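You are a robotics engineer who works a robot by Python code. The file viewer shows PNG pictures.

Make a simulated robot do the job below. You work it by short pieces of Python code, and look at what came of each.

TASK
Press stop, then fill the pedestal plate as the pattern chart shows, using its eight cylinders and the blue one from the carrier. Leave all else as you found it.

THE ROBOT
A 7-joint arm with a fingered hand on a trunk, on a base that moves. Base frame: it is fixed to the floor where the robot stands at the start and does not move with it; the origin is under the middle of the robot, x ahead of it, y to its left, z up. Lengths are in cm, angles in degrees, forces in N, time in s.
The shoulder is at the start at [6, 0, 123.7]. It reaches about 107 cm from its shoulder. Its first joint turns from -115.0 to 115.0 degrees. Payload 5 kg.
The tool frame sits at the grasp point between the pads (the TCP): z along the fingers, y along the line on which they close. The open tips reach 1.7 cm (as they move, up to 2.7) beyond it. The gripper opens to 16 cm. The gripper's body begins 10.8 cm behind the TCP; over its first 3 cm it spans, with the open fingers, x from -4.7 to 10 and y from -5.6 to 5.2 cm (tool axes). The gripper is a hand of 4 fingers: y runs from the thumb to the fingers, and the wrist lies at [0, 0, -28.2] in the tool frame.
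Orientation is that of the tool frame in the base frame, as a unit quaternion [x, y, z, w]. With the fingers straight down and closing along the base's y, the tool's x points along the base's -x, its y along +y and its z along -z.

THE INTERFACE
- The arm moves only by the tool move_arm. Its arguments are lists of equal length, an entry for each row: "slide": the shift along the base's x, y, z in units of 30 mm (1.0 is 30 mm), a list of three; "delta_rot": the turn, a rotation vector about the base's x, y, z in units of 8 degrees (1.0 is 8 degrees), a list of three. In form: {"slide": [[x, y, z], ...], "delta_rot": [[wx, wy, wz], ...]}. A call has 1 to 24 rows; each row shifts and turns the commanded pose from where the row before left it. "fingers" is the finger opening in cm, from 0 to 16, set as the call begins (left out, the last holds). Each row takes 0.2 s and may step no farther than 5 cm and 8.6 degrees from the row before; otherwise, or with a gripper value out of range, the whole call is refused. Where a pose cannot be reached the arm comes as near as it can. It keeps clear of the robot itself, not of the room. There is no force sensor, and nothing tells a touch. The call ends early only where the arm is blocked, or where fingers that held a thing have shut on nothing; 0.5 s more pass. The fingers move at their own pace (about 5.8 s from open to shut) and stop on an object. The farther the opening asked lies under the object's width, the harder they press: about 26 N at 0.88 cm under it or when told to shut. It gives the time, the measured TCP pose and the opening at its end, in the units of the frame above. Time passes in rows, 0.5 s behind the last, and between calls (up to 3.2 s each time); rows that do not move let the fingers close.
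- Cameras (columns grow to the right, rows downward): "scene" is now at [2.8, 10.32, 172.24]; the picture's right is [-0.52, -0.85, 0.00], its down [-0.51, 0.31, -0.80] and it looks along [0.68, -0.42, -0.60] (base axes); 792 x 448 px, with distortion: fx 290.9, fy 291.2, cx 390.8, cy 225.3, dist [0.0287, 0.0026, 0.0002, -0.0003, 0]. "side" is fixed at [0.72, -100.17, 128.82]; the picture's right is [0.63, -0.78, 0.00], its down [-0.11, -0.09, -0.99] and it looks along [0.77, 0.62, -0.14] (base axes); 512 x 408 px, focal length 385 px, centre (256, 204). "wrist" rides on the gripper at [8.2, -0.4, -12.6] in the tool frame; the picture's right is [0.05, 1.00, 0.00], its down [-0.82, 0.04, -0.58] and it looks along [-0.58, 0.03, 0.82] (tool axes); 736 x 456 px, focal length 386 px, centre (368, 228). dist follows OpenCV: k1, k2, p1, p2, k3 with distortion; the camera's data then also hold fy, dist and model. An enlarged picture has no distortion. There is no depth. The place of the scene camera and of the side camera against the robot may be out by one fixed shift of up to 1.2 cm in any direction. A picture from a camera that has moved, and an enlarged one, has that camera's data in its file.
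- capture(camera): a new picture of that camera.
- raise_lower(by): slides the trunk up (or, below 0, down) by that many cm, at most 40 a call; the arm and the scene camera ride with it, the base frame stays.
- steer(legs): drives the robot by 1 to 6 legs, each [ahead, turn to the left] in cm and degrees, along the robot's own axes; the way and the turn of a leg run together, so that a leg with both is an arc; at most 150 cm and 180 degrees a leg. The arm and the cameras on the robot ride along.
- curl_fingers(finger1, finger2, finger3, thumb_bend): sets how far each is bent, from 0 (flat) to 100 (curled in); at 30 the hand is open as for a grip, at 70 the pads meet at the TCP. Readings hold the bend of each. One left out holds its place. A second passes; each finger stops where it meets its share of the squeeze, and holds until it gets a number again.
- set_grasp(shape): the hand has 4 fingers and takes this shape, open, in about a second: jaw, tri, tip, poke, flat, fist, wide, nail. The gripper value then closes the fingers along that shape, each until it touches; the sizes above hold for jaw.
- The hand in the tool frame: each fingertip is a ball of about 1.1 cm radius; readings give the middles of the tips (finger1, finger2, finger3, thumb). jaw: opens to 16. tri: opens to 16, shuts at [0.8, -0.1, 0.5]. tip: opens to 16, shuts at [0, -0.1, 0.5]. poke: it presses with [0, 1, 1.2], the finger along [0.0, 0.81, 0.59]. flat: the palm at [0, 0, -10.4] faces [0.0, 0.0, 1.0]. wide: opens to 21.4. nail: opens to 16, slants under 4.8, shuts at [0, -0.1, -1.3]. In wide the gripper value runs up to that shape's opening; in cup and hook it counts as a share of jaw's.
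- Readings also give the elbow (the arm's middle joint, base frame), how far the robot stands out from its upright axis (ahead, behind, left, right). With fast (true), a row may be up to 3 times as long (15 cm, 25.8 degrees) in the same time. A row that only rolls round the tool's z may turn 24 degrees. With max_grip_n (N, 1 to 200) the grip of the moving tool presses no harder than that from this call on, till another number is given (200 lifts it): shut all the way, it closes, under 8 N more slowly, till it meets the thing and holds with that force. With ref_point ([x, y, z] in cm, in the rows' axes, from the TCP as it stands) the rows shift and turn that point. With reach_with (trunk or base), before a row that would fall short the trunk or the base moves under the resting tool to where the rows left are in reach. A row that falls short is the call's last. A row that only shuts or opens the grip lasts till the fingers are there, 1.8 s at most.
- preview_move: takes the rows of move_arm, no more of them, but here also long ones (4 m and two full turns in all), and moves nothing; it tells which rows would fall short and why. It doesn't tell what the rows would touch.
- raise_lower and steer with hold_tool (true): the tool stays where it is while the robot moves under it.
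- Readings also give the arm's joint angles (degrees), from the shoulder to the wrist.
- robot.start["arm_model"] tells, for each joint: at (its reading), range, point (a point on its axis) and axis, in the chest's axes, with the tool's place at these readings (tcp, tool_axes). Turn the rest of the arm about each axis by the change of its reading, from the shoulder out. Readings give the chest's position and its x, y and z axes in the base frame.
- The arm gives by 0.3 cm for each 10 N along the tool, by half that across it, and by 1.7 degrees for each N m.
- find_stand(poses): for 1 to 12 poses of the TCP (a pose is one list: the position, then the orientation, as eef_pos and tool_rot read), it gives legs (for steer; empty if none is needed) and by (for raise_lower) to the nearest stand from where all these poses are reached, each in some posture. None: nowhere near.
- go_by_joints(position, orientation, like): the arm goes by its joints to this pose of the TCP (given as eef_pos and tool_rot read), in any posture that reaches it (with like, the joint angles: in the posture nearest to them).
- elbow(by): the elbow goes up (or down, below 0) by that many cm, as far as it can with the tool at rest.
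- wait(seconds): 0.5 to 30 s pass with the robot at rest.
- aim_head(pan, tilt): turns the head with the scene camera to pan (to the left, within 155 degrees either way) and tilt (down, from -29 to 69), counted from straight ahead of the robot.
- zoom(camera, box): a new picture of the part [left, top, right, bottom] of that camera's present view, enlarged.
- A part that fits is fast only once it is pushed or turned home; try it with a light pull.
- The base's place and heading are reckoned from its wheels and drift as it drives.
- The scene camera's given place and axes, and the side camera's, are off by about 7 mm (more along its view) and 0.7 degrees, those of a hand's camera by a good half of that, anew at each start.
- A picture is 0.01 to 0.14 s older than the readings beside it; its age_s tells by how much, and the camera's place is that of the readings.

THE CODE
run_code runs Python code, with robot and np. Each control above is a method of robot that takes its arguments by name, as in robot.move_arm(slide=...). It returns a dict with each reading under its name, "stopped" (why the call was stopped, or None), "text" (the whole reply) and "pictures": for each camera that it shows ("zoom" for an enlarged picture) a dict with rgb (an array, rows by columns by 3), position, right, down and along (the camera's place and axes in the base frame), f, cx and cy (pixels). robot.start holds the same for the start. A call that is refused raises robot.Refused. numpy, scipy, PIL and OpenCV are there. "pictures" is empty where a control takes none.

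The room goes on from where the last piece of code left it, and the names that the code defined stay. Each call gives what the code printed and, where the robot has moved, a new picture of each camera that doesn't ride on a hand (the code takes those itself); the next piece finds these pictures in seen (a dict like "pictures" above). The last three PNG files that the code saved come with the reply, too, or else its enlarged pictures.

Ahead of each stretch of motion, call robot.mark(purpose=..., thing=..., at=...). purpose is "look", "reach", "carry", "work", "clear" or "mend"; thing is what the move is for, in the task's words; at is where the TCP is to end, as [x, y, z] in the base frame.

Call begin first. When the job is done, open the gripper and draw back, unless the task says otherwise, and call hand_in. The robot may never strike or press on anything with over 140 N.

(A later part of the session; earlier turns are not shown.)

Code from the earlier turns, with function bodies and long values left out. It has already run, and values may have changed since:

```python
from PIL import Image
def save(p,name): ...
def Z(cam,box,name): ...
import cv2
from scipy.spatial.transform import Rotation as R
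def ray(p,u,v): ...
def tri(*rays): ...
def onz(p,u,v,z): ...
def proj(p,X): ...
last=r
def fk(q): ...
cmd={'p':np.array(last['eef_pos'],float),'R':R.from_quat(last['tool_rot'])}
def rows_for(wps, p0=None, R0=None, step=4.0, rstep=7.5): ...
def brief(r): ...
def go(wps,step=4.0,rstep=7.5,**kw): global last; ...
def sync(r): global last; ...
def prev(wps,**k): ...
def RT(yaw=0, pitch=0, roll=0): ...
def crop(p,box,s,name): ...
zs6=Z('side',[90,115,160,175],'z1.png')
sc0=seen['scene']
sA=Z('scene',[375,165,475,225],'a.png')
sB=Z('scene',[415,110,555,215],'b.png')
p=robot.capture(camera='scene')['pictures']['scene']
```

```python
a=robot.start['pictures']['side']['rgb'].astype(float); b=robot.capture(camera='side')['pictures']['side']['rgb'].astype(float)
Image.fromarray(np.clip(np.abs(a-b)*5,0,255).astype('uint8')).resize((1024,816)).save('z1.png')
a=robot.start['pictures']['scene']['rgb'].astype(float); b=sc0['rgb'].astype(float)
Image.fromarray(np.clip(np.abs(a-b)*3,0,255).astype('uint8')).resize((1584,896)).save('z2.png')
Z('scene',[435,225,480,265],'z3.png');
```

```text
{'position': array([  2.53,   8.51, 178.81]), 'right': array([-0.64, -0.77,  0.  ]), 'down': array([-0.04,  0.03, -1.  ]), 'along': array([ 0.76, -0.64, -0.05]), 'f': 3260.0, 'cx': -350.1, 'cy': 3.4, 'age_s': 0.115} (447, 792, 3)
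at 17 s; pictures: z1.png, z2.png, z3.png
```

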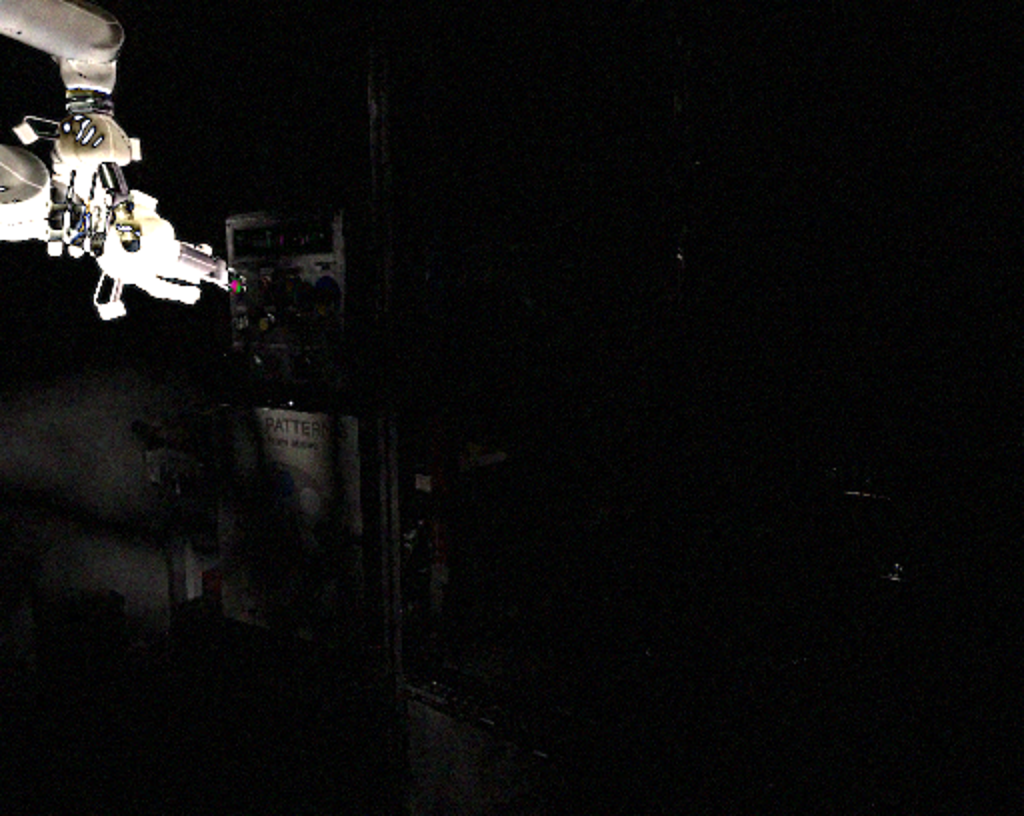

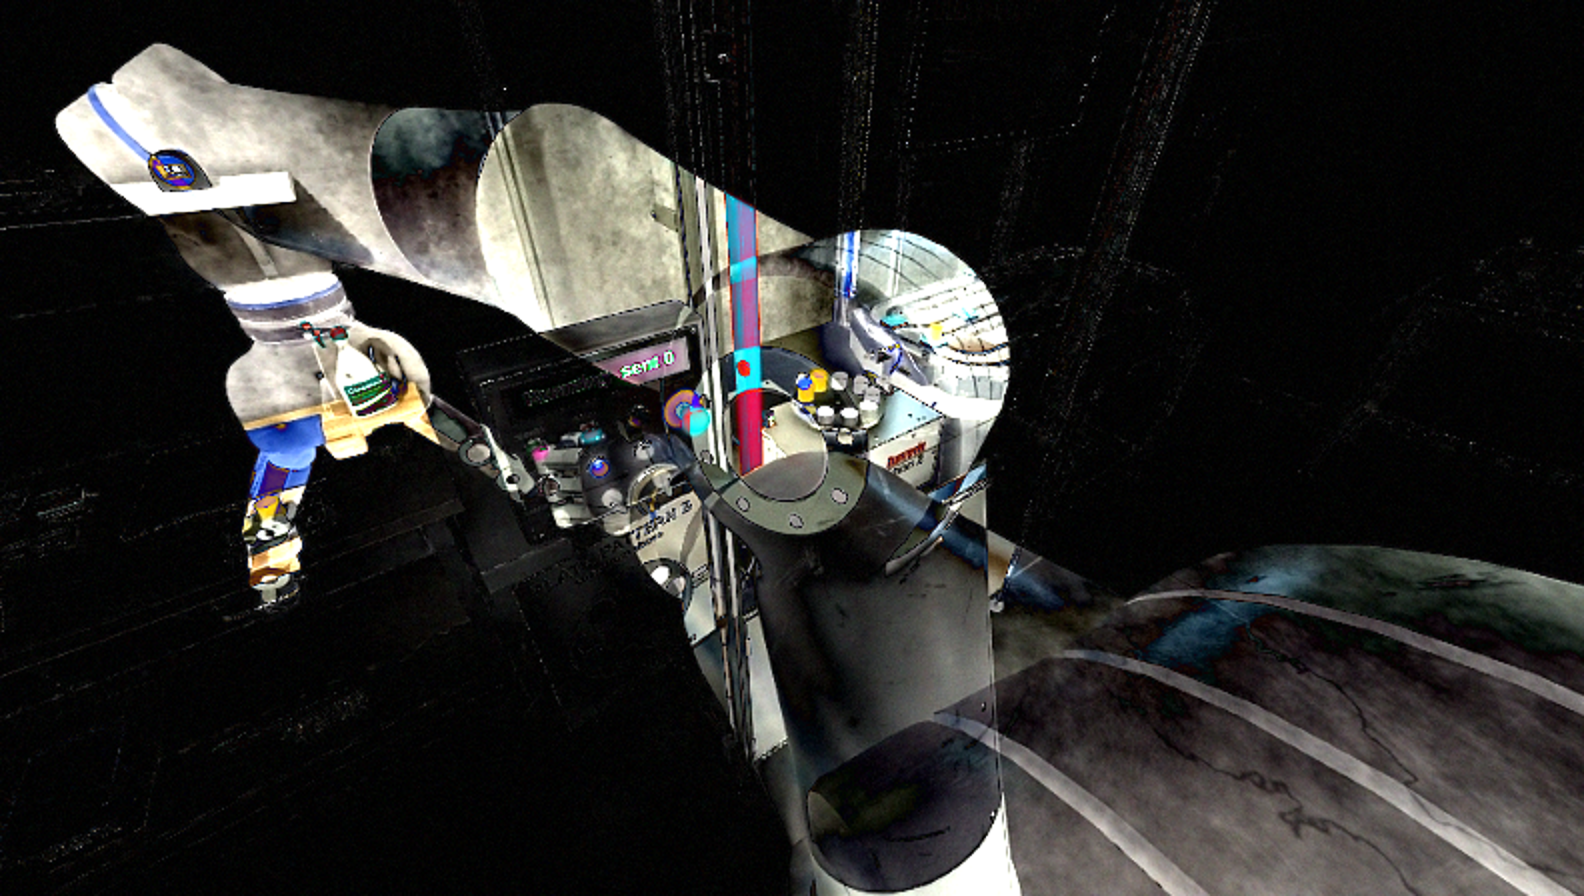

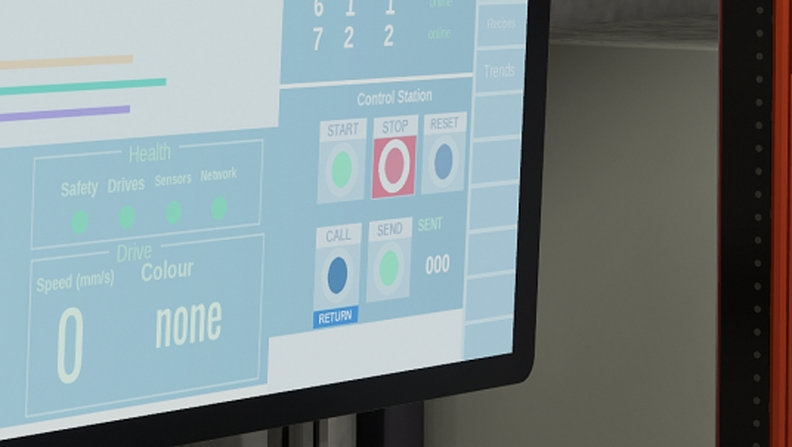

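```python
robot.mark(purpose='mend',thing='stop button',at=[64.6,-0.8,131.0])
r=go([([63.0,-0.8,131.0],None,1.7),([64.6,-0.8,131.0],None,0.8)])
print(r['fingertips'],r['chest position'])
zs3=Z('side',[100,105,180,175],'z2.png')
zs7=Z('side',[90,115,160,175],'z1.png')
ims=[np.array(Image.fromarray(z['rgb']).crop((240,130,360,250)).resize((600,600),Image.BICUBIC)) for z in (zs6,zs7)]
Image.fromarray(np.hstack(ims)).save('z1.png')
```

```text
{'stopped': None, 'time_s': 18.2, 'eef_pos': [63.99, -0.97, 130.74], 'tool_rot': [0.002, 0.82, 0.0, 0.573], 'gripper_width': 0.0, 'joint angles': [33.7, -8.6, 30.2, 137.2, -7.9, -23.7, -68.1], 'elbow': [4.98, 2.89, 162.32]}
[[2.97, 1.43, -3.95], [-0.03, 1.47, -3.95], [-3.04, 1.35, -3.92], [0.03, 0.23, 0.29]] [-0.17, -0.09, 123.72]
{'position': array([   0.72, -100.17,  128.82]), 'right': array([ 0.63, -0.78,  0.  ]), 'down': array([-0.11, -0.09, -0.99]), 'along': array([ 0.77,  0.62, -0.14]), 'f': 2242.5, 'cx': 932.1, 'cy': 577.0, 'age_s': 0.108} (408, 512, 3)
{'position': array([   0.72, -100.17,  128.82]), 'right': array([ 0.63, -0.78,  0.  ]), 'down': array([-0.11, -0.09, -0.99]), 'along': array([ 0.77,  0.62, -0.14]), 'f': 2616.2, 'cx': 1146.8, 'cy': 605.2, 'age_s': 0.108} (408, 512, 3)
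at 18 s; pictures: scene, side, z2.png, z1.png
```

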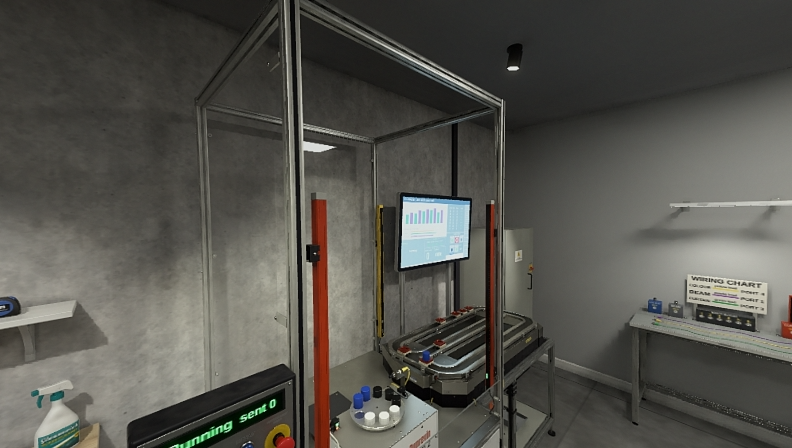

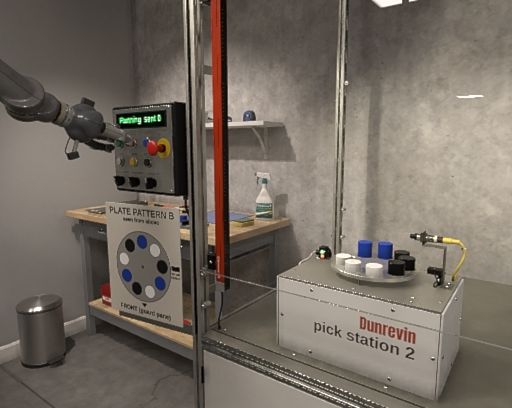

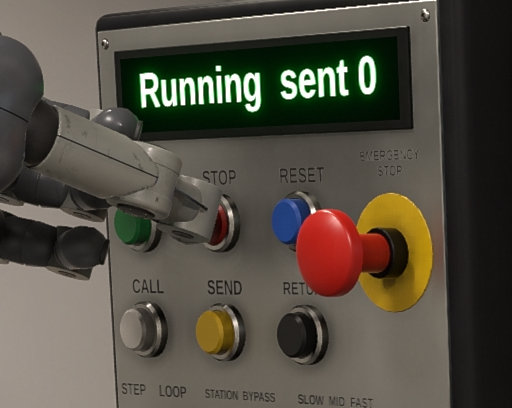

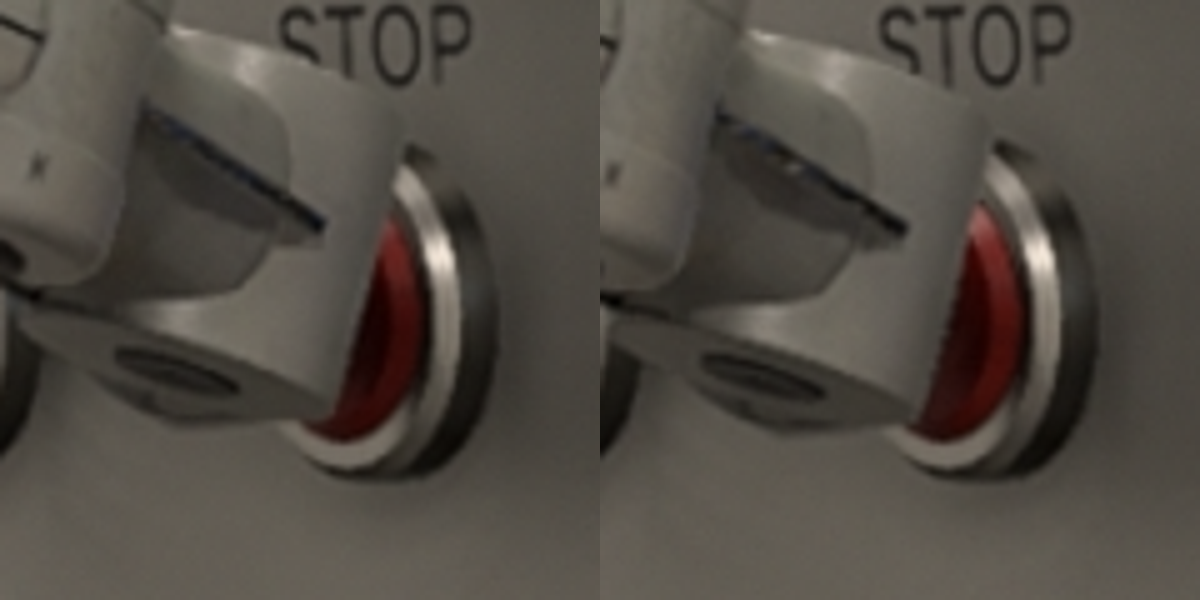

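```python
import io,contextlib
def Zq(cam,box,name=None):
    p=robot.zoom(camera=cam,box=[int(round(b)) for b in box])['pictures']['zoom']
    if name: save(p,name)
    return p
sd=Zq('side',[300,210,480,310])
P={'b1':((232,192),(185,152)),'b2':((279,158),(242,156)),'k1':((358,164),(290,180)),'k2':((436,183),(305,197)),'k3':((480,223),(274,208)),'w1':((463,278),(211,217)),'w2':((393,304),(151,206)),'w3':((304,299),(124,190)),
'sensor tip':((446,103),(314,136)),'sensor nut':((484,90),(350,139)),'cable top':((575,60),(455,152)),'ped FR':((745,318),(403,358)),'led':((100,329),(65,181))}
for k,(a,b) in P.items(): print(k,tri(ray(sA,*a),ray(sd,*b)))
sd2=Zq('side',[320,225,430,300],'z1.png')
crop(robot.start['pictures']['scene'],(240,260,620,448),3,'z2.png')
crop(sc0,(420,140,620,300),5,'z3.png')
```

```text
b1 (array([102.33, -57.16, 102.64]), [0.49, 0.49])
b2 (array([104.35, -62.14, 102.63]), [0.47, 0.47])
k1 (array([102.72, -67.38, 101.44]), [0.48, 0.48])
k2 (array([ 98.09, -70.26, 101.38]), [0.44, 0.44])
k3 (array([ 92.52, -69.44, 101.5 ]), [0.45, 0.45])
w1 (array([ 88.93, -65.35, 100.75]), [0.48, 0.48])
w2 (array([ 88.81, -59.92, 100.75]), [0.47, 0.47])
w3 (array([ 92.1 , -55.69, 100.73]), [0.48, 0.48])
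sensor tip (array([ 98.32, -70.67, 106.96]), [0.43, 0.43])
sensor nut (array([ 98.27, -73.7 , 107.11]), [0.46, 0.46])
cable top (array([ 98.77, -81.74, 107.  ]), [0.56, 0.56])
ped FR (array([ 81.54, -82.76,  95.71]), [0.26, 0.26])
led (array([ 99.16, -45.5 ,  98.24]), [0.63, 0.63])
at 18 s; pictures: z1.png, z2.png, z3.png
```

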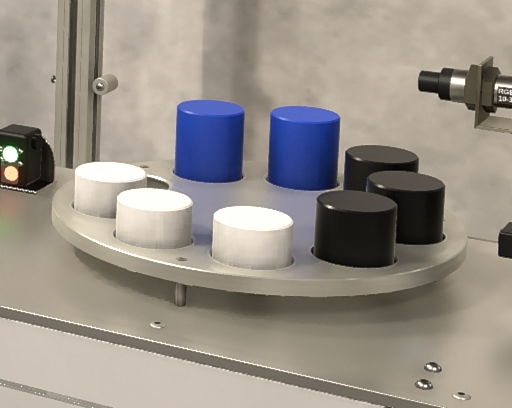

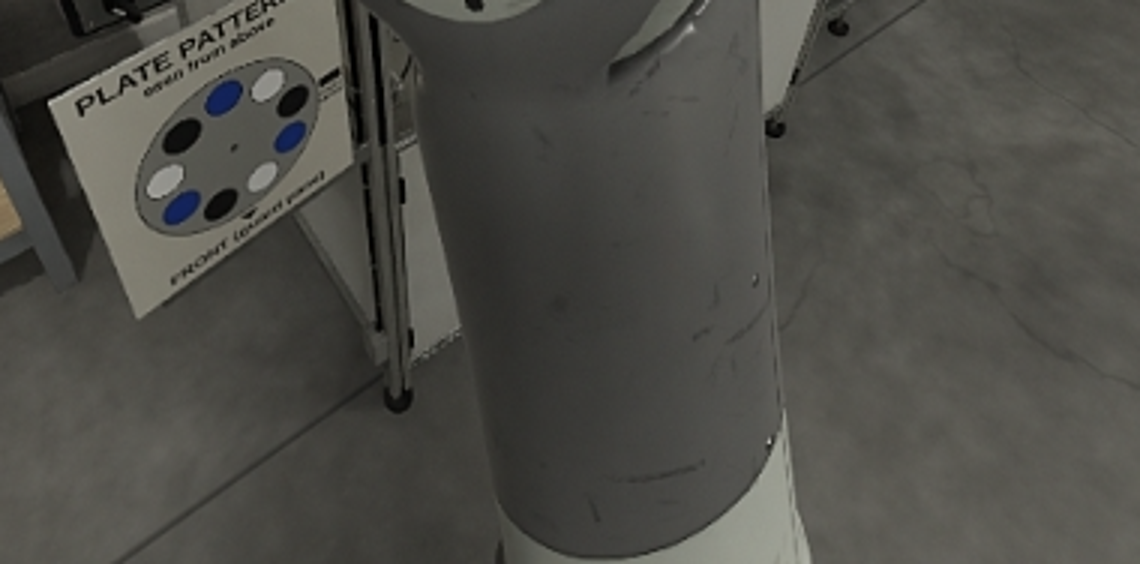

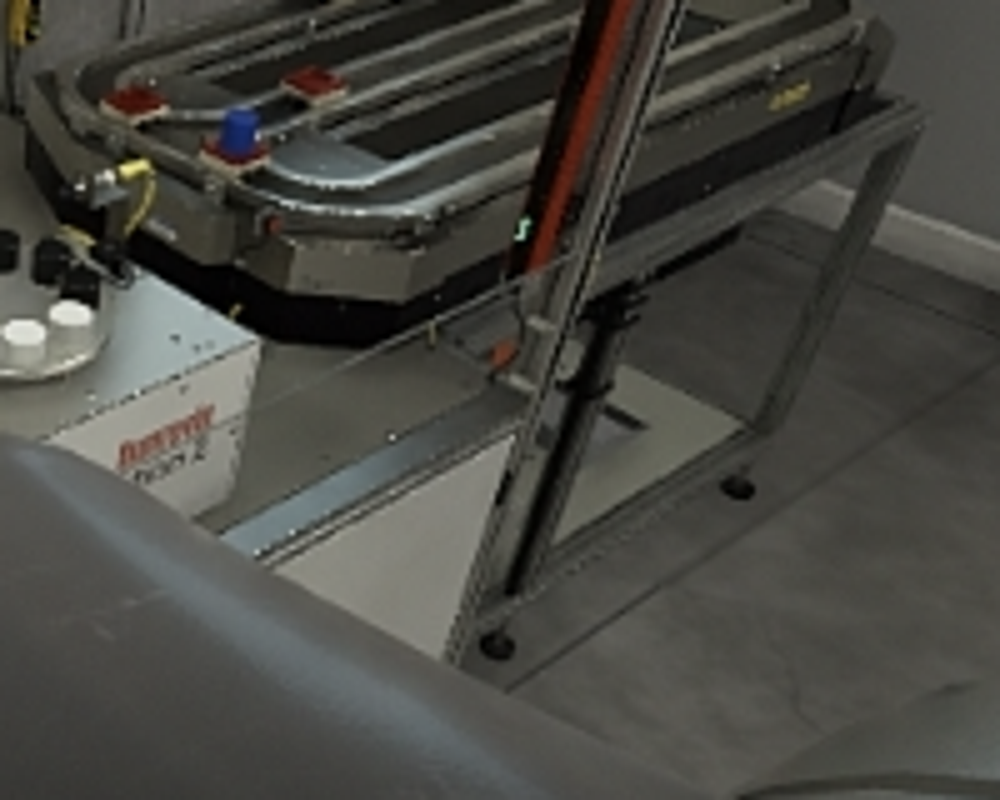

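```python
zc_car=Zq('scene',[395,330,465,380],'z2.png'); zc_pl=Zq('scene',[335,360,425,435])
robot.mark(purpose='clear',thing='stop button',at=[47,0,122])
r=go([([60.5,-0.8,131.2],None,2),([47,0,122],RT(0,0))])
zs3=Zq('side',[100,105,180,175],'z1.png')
print(r['stands out'])
p0=robot.start['pictures']['scene']
print('feet',onz(p0,372.7,393,1),onz(sc0,519.4,269,1),onz(sc0,567.6,237.6,1))
```

```text
{'stopped': None, 'time_s': 22.8, 'eef_pos': [47.05, 0.04, 121.93], 'tool_rot': [-0.003, 1.0, -0.001, -0.001], 'gripper_width': 0.0, 'joint angles': [-26.6, -0.7, -26.3, 114.5, -22.4, 78.1, -112.1], 'elbow': [9.62, 0.07, 162.47]}
[53.1, 30.2, 34.5, 34.5]
feet [ 70.8  -19.48   1.  ] [  92.03 -166.23    1.  ] [  96.22 -236.39    1.  ]
at 23 s; pictures: scene, side, z2.png, z1.png
```

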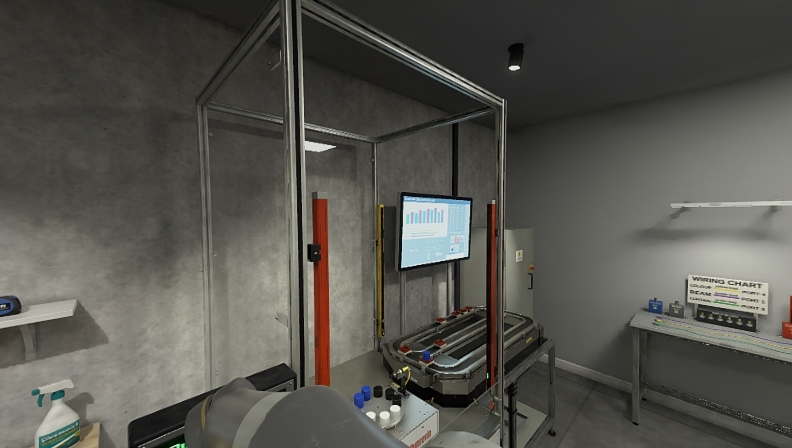

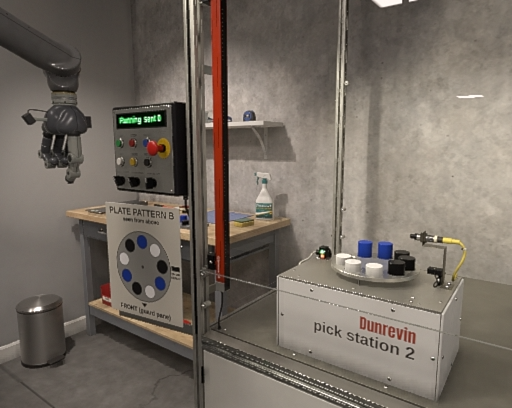

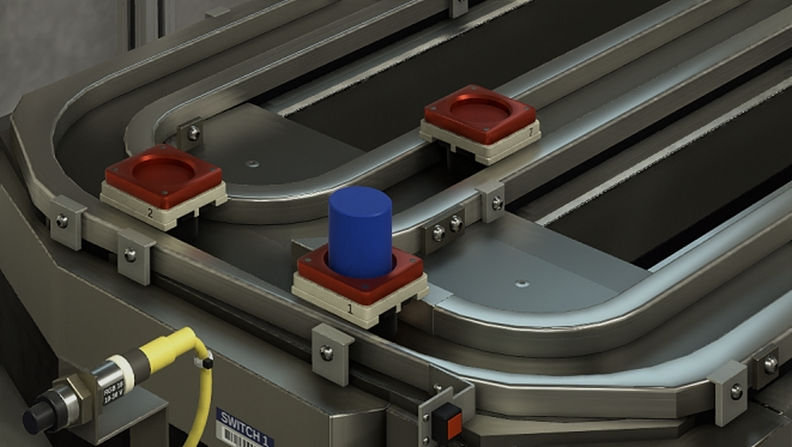

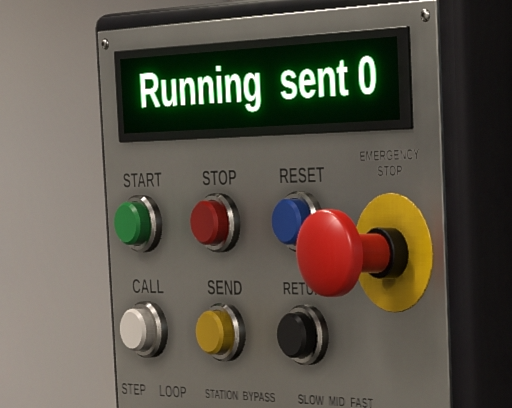

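```python
before=Zq('scene',[340,295,550,425])
r=robot.wait(seconds=30); brief(r)
zs3=Zq('side',[100,105,180,175],'z1.png')
after=Zq('scene',[340,295,550,425],'z2.png')
d=np.abs(cv2.GaussianBlur(before['rgb'].astype(float)-after['rgb'].astype(float),(0,0),2)).max(axis=2); print(d.max(),(d>25).sum())
Zq('scene',[390,185,485,275],'z3.png');
```

```text
{'stopped': None, 'time_s': 52.8, 'eef_pos': [47.04, 0.04, 121.94], 'tool_rot': [-0.003, 1.0, -0.001, -0.001], 'gripper_width': 0.0, 'joint angles': [-26.6, -0.7, -26.3, 114.6, -22.4, 78.1, -112.1], 'elbow': [9.62, 0.07, 162.47]}
11.041076396796685 0
at 53 s; pictures: scene, side, z1.png, z2.png, z3.png
```

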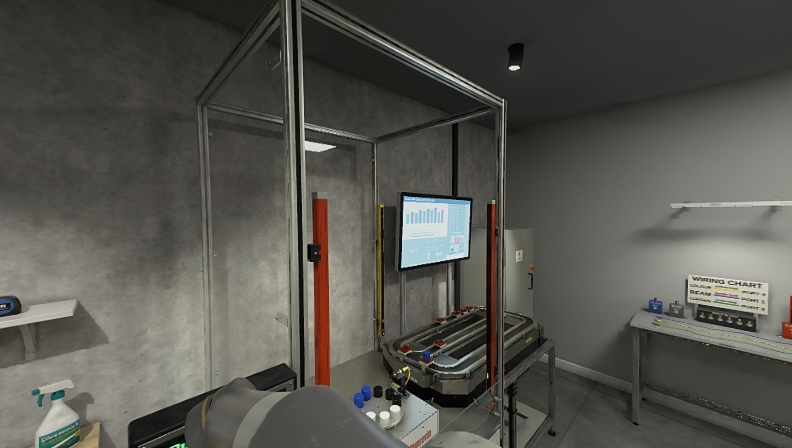

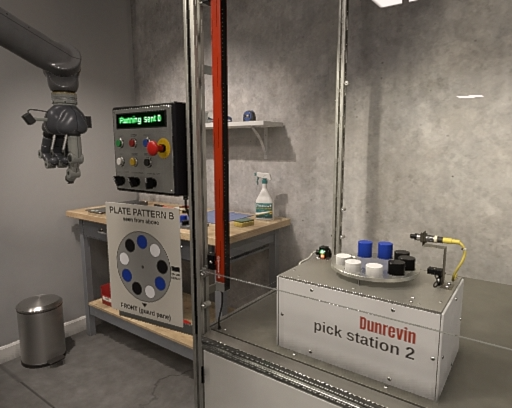

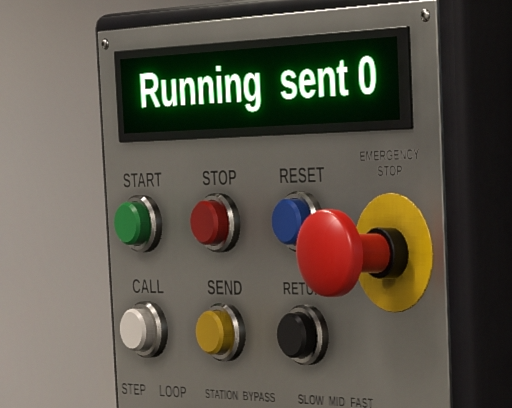

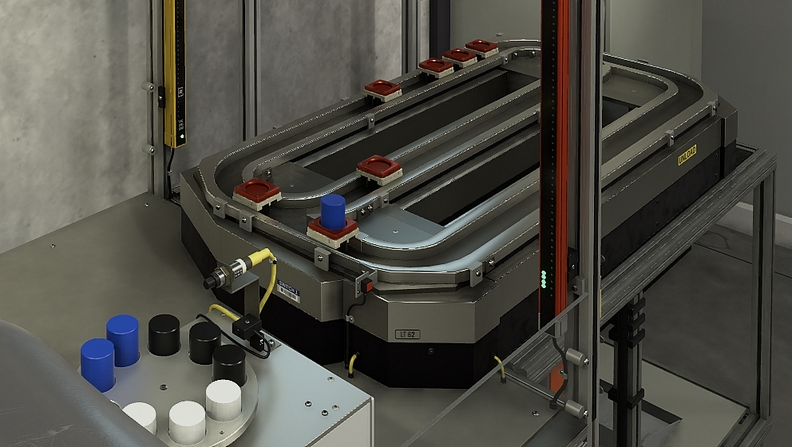

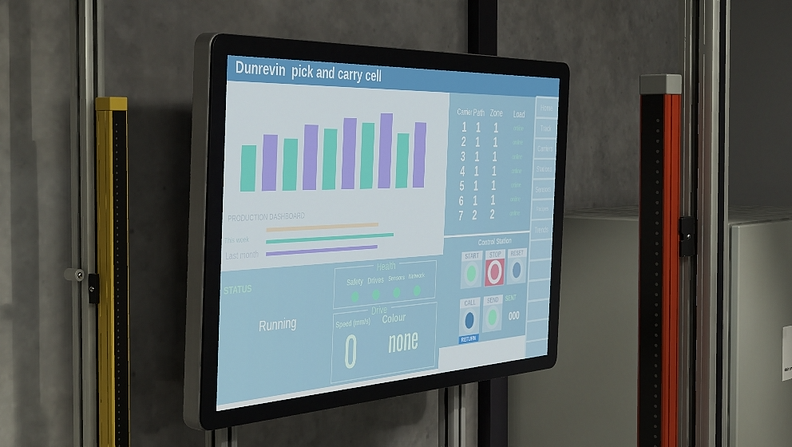

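```python
zm=Zq('scene',[390,185,485,275])
print('monitor stop', tri(ray(zm,494,271),ray(sc0,529.5,37.5)))
o,d=ray(zm,494,271)
for x in (150,160,170,180): print(o+d*(x-o[0])/d[0])
print('carrier blue top',tri(ray(zc_car,360,201),ray(sB,326,227)))
for z in (99,100,101,102): print(onz(sB,326,227,z),onz(zc_car,360,201,z))
sd0=robot.start['pictures']['side']
o,d=ray(sd0,438,399); print('ped bottom',o+d*(81.54-o[0])/d[0])
print('back right post',onz(sB,122,228,79.5),'front right post',onz(sc0,526,222,79.5))
Zq('scene',[345,380,410,430],'z1.png');
```

```text
monitor stop (array([ 168.06, -209.8 ,  151.21]), [0.4, 0.4])
[ 150.   -186.58  154.14]
[ 160.   -199.81  152.47]
[ 170.   -213.04  150.8 ]
[ 180.   -226.27  149.13]
carrier blue top (array([ 111.74, -108.56,   99.61]), [0.44, 0.44])
[ 113.06 -109.36   99.  ] [ 112.17 -109.67   99.  ]
[ 111.56 -107.73  100.  ] [ 110.8  -108.19  100.  ]
[ 110.05 -106.09  101.  ] [ 109.42 -106.71  101.  ]
[ 108.55 -104.46  102.  ] [ 108.04 -105.23  102.  ]
ped bottom [ 81.54 -83.32  77.55]
back right post [ 160.36 -111.03   79.5 ] front right post [  72.6  -116.82   79.5 ]
at 53 s; pictures: z1.png
```

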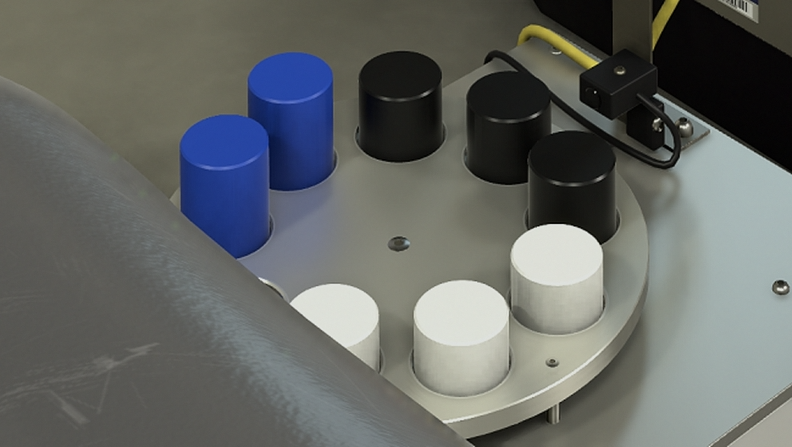

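```python
robot.mark(purpose='look',thing='floor and pedestal plate',at=[47,0,122])
r=robot.aim_head(pan=-15,tilt=58)
print(r['text'])
```

```text
time_s: 54.4
eef_pos: [47.04, 0.04, 121.94]
tool_rot: [-0.003, 1.0, -0.001, -0.001]
gripper_width: 0.0
shape: poke
bend: [81.0, 80.0, 81.0, 35.0]
fingertips: [[2.97, 1.43, -3.95], [-0.03, 1.47, -3.95], [-3.04, 1.35, -3.92], [0.04, -0.08, 0.52]]
joint angles: [-26.6, -0.7, -26.3, 114.6, -22.4, 78.1, -112.1]
elbow: [9.62, 0.07, 162.47]
trunk travel left (down, up): [-84.6, 14.4]
robot x, y, heading: [0.04, -0.04, 0.3]
stands out: [53.0, 30.2, 34.5, 34.5]
chest position: [-0.1, -0.07, 123.6]
chest axes: [[1.0, 0.0, 0.0], [0.0, 1.0, -0.0001], [0.0, 0.0001, 1.0]]
head pan, tilt: [-14.9, 58.0]
at 54 s; pictures: scene, side
```

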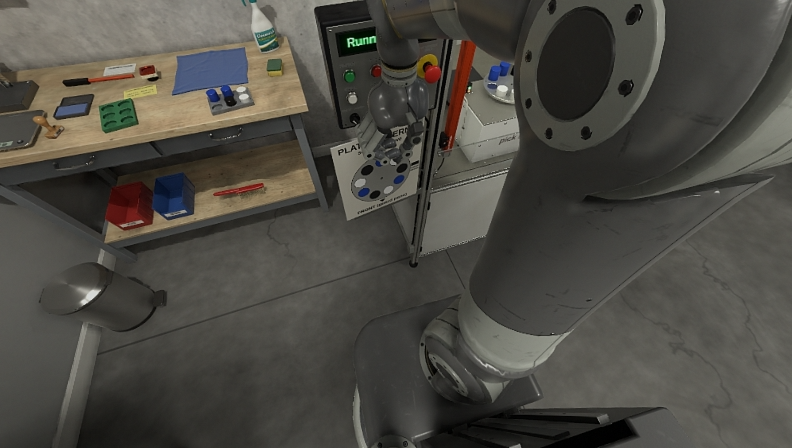

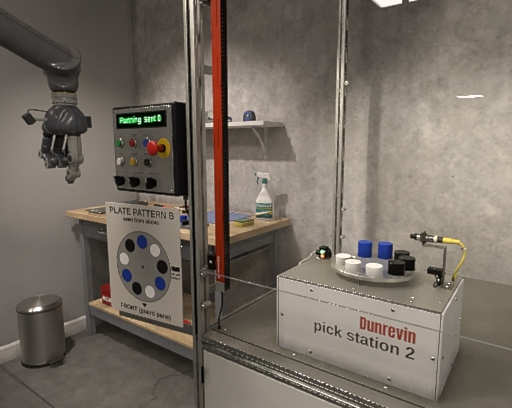

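```python
p=seen['scene']; print(p['position'])
for uv in ((458,296),(410,308),(372,321),(360,335),(355,380),(357,420)):
    print(uv,[onz(p,*uv,z)[:2] for z in (20,30,40)])
print('foot',onz(p,413.5,264,1))
for uv in ((520,410),(665,408),(600,418),(530,378),(541,398)):
    print(uv,[onz(p,*uv,z)[:2] for z in (110,140,150)])
Zq('scene',[330,270,700,448],'z1.png')
q=lambda yaw,pit=0: RT(yaw,pit).as_quat().tolist()
r=robot.find_stand(poses=[[111.3,-108,100]+q(-30),[111.3,-108,112]+q(-30),[102.3,-57.2,112]+q(-47),[88.8,-60,101]+q(70),[102.7,-67.4,101]+q(53)]); print(r['text'])
```

```text
[  1.69  13.62 168.84]
(458, 296) [array([ 40.36, -33.02]), array([ 37.76, -29.88]), array([ 35.16, -26.75])]
(410, 308) [array([40.78, -6.96]), array([38.15, -5.58]), array([35.52, -4.2 ])]
(372, 321) [array([39.48, 13.25]), array([36.94, 13.27]), array([34.4, 13.3])]
(360, 335) [array([34.55, 20.36]), array([32.34, 19.9 ]), array([30.13, 19.45])]
(355, 380) [array([16.36, 26.36]), array([15.38, 25.5 ]), array([14.39, 24.65])]
(357, 420) [array([ 1.71, 28.33]), array([ 1.71, 27.34]), array([ 1.71, 26.35])]
foot [ 71.55 -19.75   1.  ]
(520, 410) [array([-3.91, -7.46]), array([-1.05,  3.29]), array([-0.1 ,  6.87])]
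(665, 408) [array([ -9.3 , -30.82]), array([-3.7 , -8.16]), array([-1.83, -0.61])]
(600, 418) [array([ -8.03, -19.64]), array([-3.08, -2.68]), array([-1.42,  2.97])]
(530, 378) [array([ -0.08, -11.52]), array([0.82, 1.3 ]), array([1.12, 5.57])]
(541, 398) [array([ -3.24, -11.78]), array([-0.72,  1.17]), array([0.11, 5.49])]
legs: [[0.0, -65.6], [90.62, 0.0], [0.0, 65.6]]
by: 10.0
at 54 s; pictures: scene, side, z1.png
```

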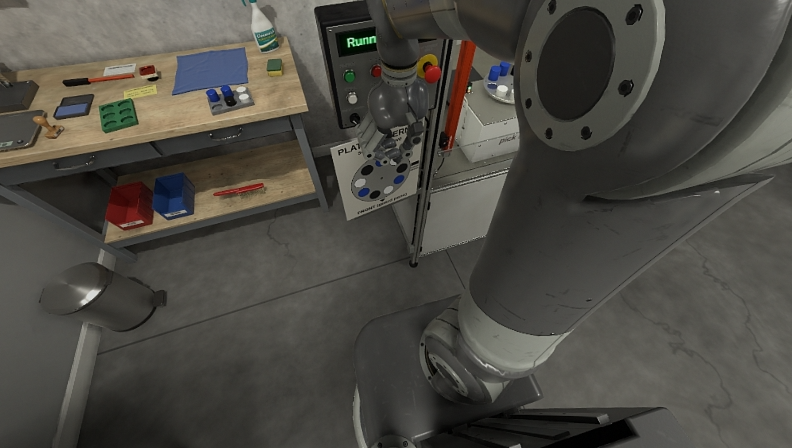

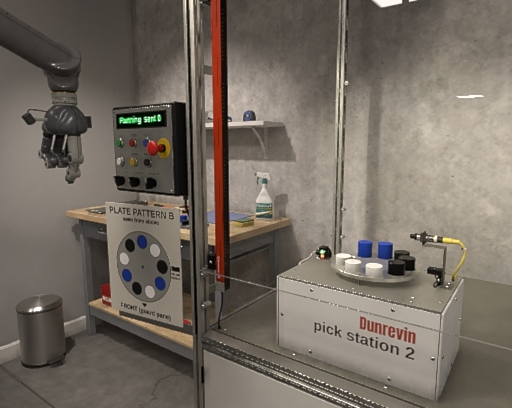

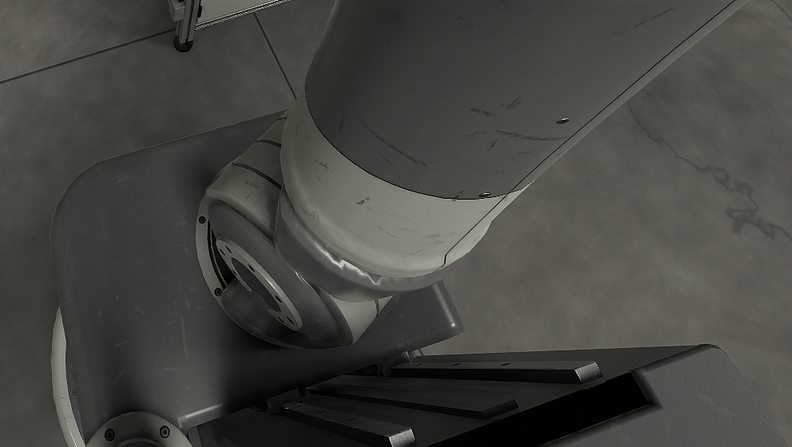

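```python
robot.mark(purpose='reach',thing='white cylinder on the pedestal plate',at=[82,-62,122])
r=robot.set_grasp(shape='tip'); print(r['fingertips'],r['gripper_width'])
Zq('side',[10,90,120,200],'z1.png')
r=robot.steer(legs=[[0,-80],[38.9,0],[39.5,80]]); print(r['text']); sync(r)
r=robot.capture(camera='wrist'); wA=r['pictures']['wrist']; save(wA,'z3.png')
```

```text
[[2.98, 11.91, -1.04], [-0.01, 8.9, 0.67], [-3.02, 11.97, -0.95], [0.03, -8.71, 0.74]] 15.86
time_s: 64.9
eef_pos: [80.37, -62.18, 121.89]
tool_rot: [0.003, 1.0, 0.0, 0.001]
gripper_width: 15.94
shape: tip
bend: [2.0, 30.0, 1.0, 27.0]
fingertips: [[2.99, 12.53, -1.56], [-0.06, 8.99, 0.49], [-3.0, 12.53, -1.46], [-0.03, -9.3, 0.37]]
joint angles: [-26.5, -0.8, -26.2, 114.6, -22.4, 78.0, -112.0]
elbow: [42.32, -61.88, 162.21]
trunk travel left (down, up): [-84.6, 14.4]
robot x, y, heading: [32.75, -61.29, -0.6]
stands out: [53.0, 30.2, 34.5, 34.5]
chest position: [33.2, -61.58, 123.52]
chest axes: [[0.9999, -0.0114, -0.0002], [0.0114, 0.9999, -0.0002], [0.0002, 0.0002, 1.0]]
head pan, tilt: [-14.9, 58.1]
cut short: leg 3
at 65 s; pictures: scene, side, z1.png, z3.png
```

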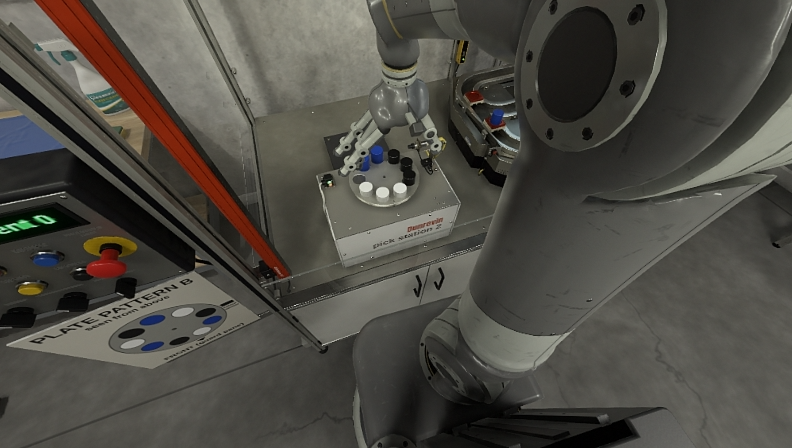

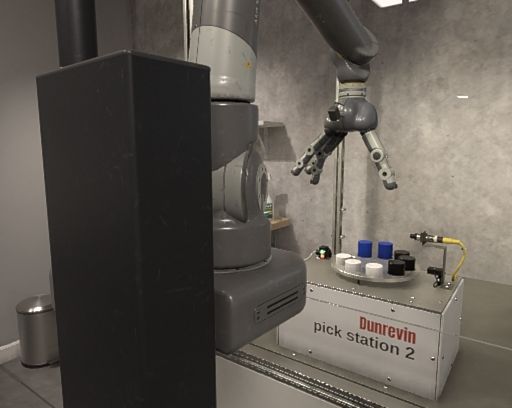

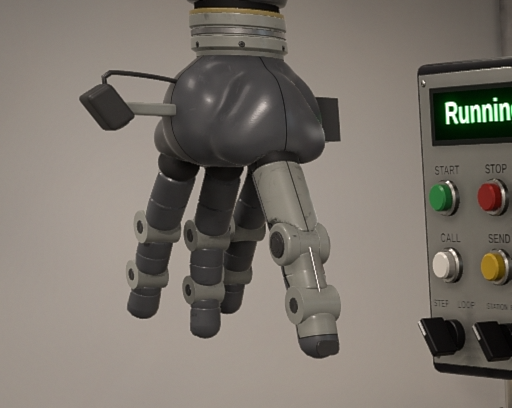

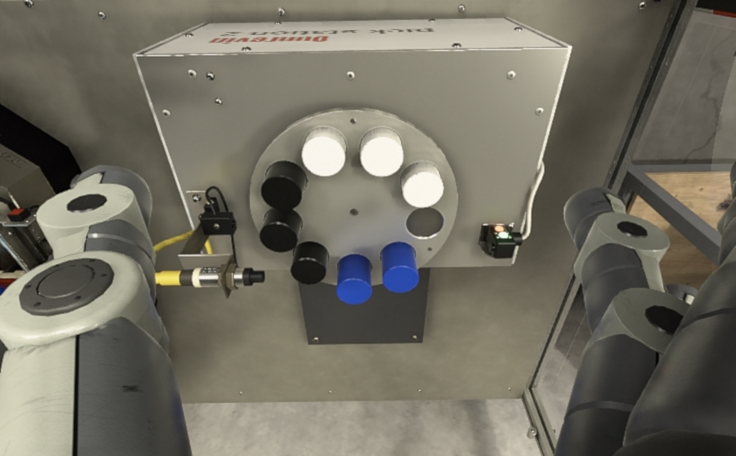

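```python
print(last['stopped'], {k:v for k,v in last.items() if k in('cut short',)})
VA=Zq('wrist',[240,100,470,310],'z1.png'); print({k:v for k,v in VA.items() if k!='rgb'})
Zq('wrist',[385,150,465,255],'z2.png')
Zq('scene',[250,200,500,380],'z3.png');
```

```text
None {'cut short': 'leg 3'}
{'position': array([ 72.03, -62.47, 134.4 ]), 'right': array([-0.05,  1.  , -0.  ]), 'down': array([0.82, 0.04, 0.58]), 'along': array([ 0.58,  0.03, -0.82]), 'f': 838.7, 'cx': 396.2, 'cy': 277.9, 'age_s': 0.103}
at 65 s; pictures: z1.png, z2.png, z3.png
```

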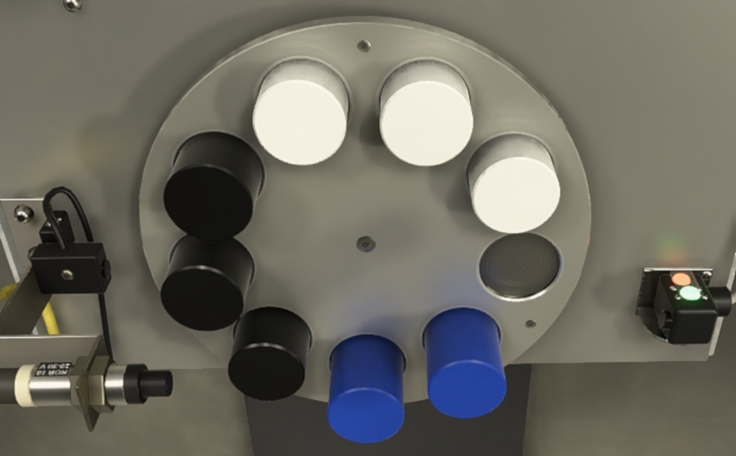

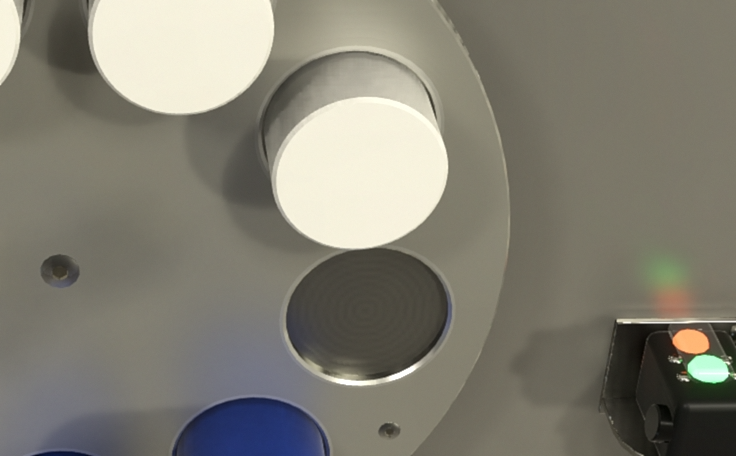

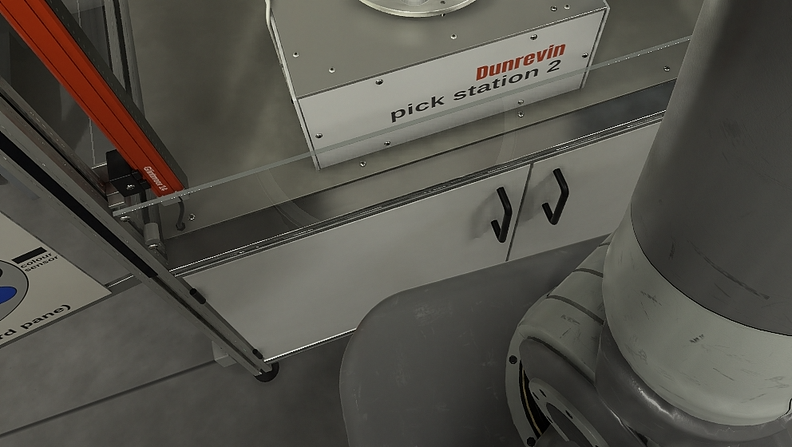

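```python
import time
def mosaic(cam='wrist',box=(0,0,736,456),tw=184,th=114):
    # 4x mosaic over box
    s=4; out=np.zeros((456*s,736*s,3),np.uint8); P=None
    base=robot.capture(camera=cam)['pictures'][cam]
    out[:]=cv2.resize(base['rgb'],(736*s,456*s),interpolation=cv2.INTER_CUBIC)
    xs=list(range(box[0],box[2],tw)); ys=list(range(box[1],box[3],th))
    for y in ys:
        for x in xs:
            x=min(x,736-tw); y=min(y,456-th)
            z=Zq(cam,[x,y,x+tw,y+th]); out[y*s:(y+th)*s,x*s:(x+tw)*s]=z['rgb']
            f=z['f']; cx=z['cx']+x*s; cy=z['cy']+y*s
    P=dict(base); P.update(rgb=out,f=f,cx=cx,cy=cy,base=base['rgb'],eef=np.array(last['eef_pos']),rot=R.from_quat(last['tool_rot']),tips=np.array(last['fingertips']),cmdp=cmd['p'].copy(),cmdR=cmd['R'])
    return P
t=time.time(); MA=mosaic(box=(130,20,560,340)); print(time.time()-t,MA['f'],MA['cx'],MA['cy'])
Image.fromarray(MA['rgb'][80:1400,520:2320]).save('z1.png')
print('front rim screw',tri(ray(sA,455,341),ray(sd2,181,259)))
print('back rim screw',tri(ray(sA,193,273),ray(sd2,144,167)))
for n,uv in dict(c=(366,244),f=(363,45),bl=(530,324),h4=(520,266)).items(): print(n,onz(VA,*uv,98.6))
for n,uv,z in (('w7',(300,122),100.75),('w6',(426,123),100.75),('w5',(516,195),100.75),('b2',(366,415),102.63),('b3',(467,389),102.63),('k1',(267,371),101.45),('k8',(209,202),101.45)): print(n,onz(VA,*uv,z))
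```

```text
9.568941116333008 1545.0 1472.0 912.0
front rim screw (array([ 86.15, -62.78,  98.53]), [0.41, 0.41])
back rim screw (array([101.15, -53.54,  98.48]), [0.56, 0.56])
c [ 95.26 -62.94  98.6 ]
f [ 84.91 -63.33  98.6 ]
bl [100.02 -53.9   98.6 ]
h4 [ 96.24 -54.94  98.6 ]
w7 [ 87.69 -65.93 100.75]
w6 [ 87.48 -60.47 100.75]
w5 [ 90.86 -56.1  100.75]
b2 [103.31 -62.61 102.63]
b3 [101.23 -57.5  102.63]
k1 [101.54 -67.86 101.45]
k8 [ 91.48 -70.05 101.45]
at 65 s; pictures: z1.png
```

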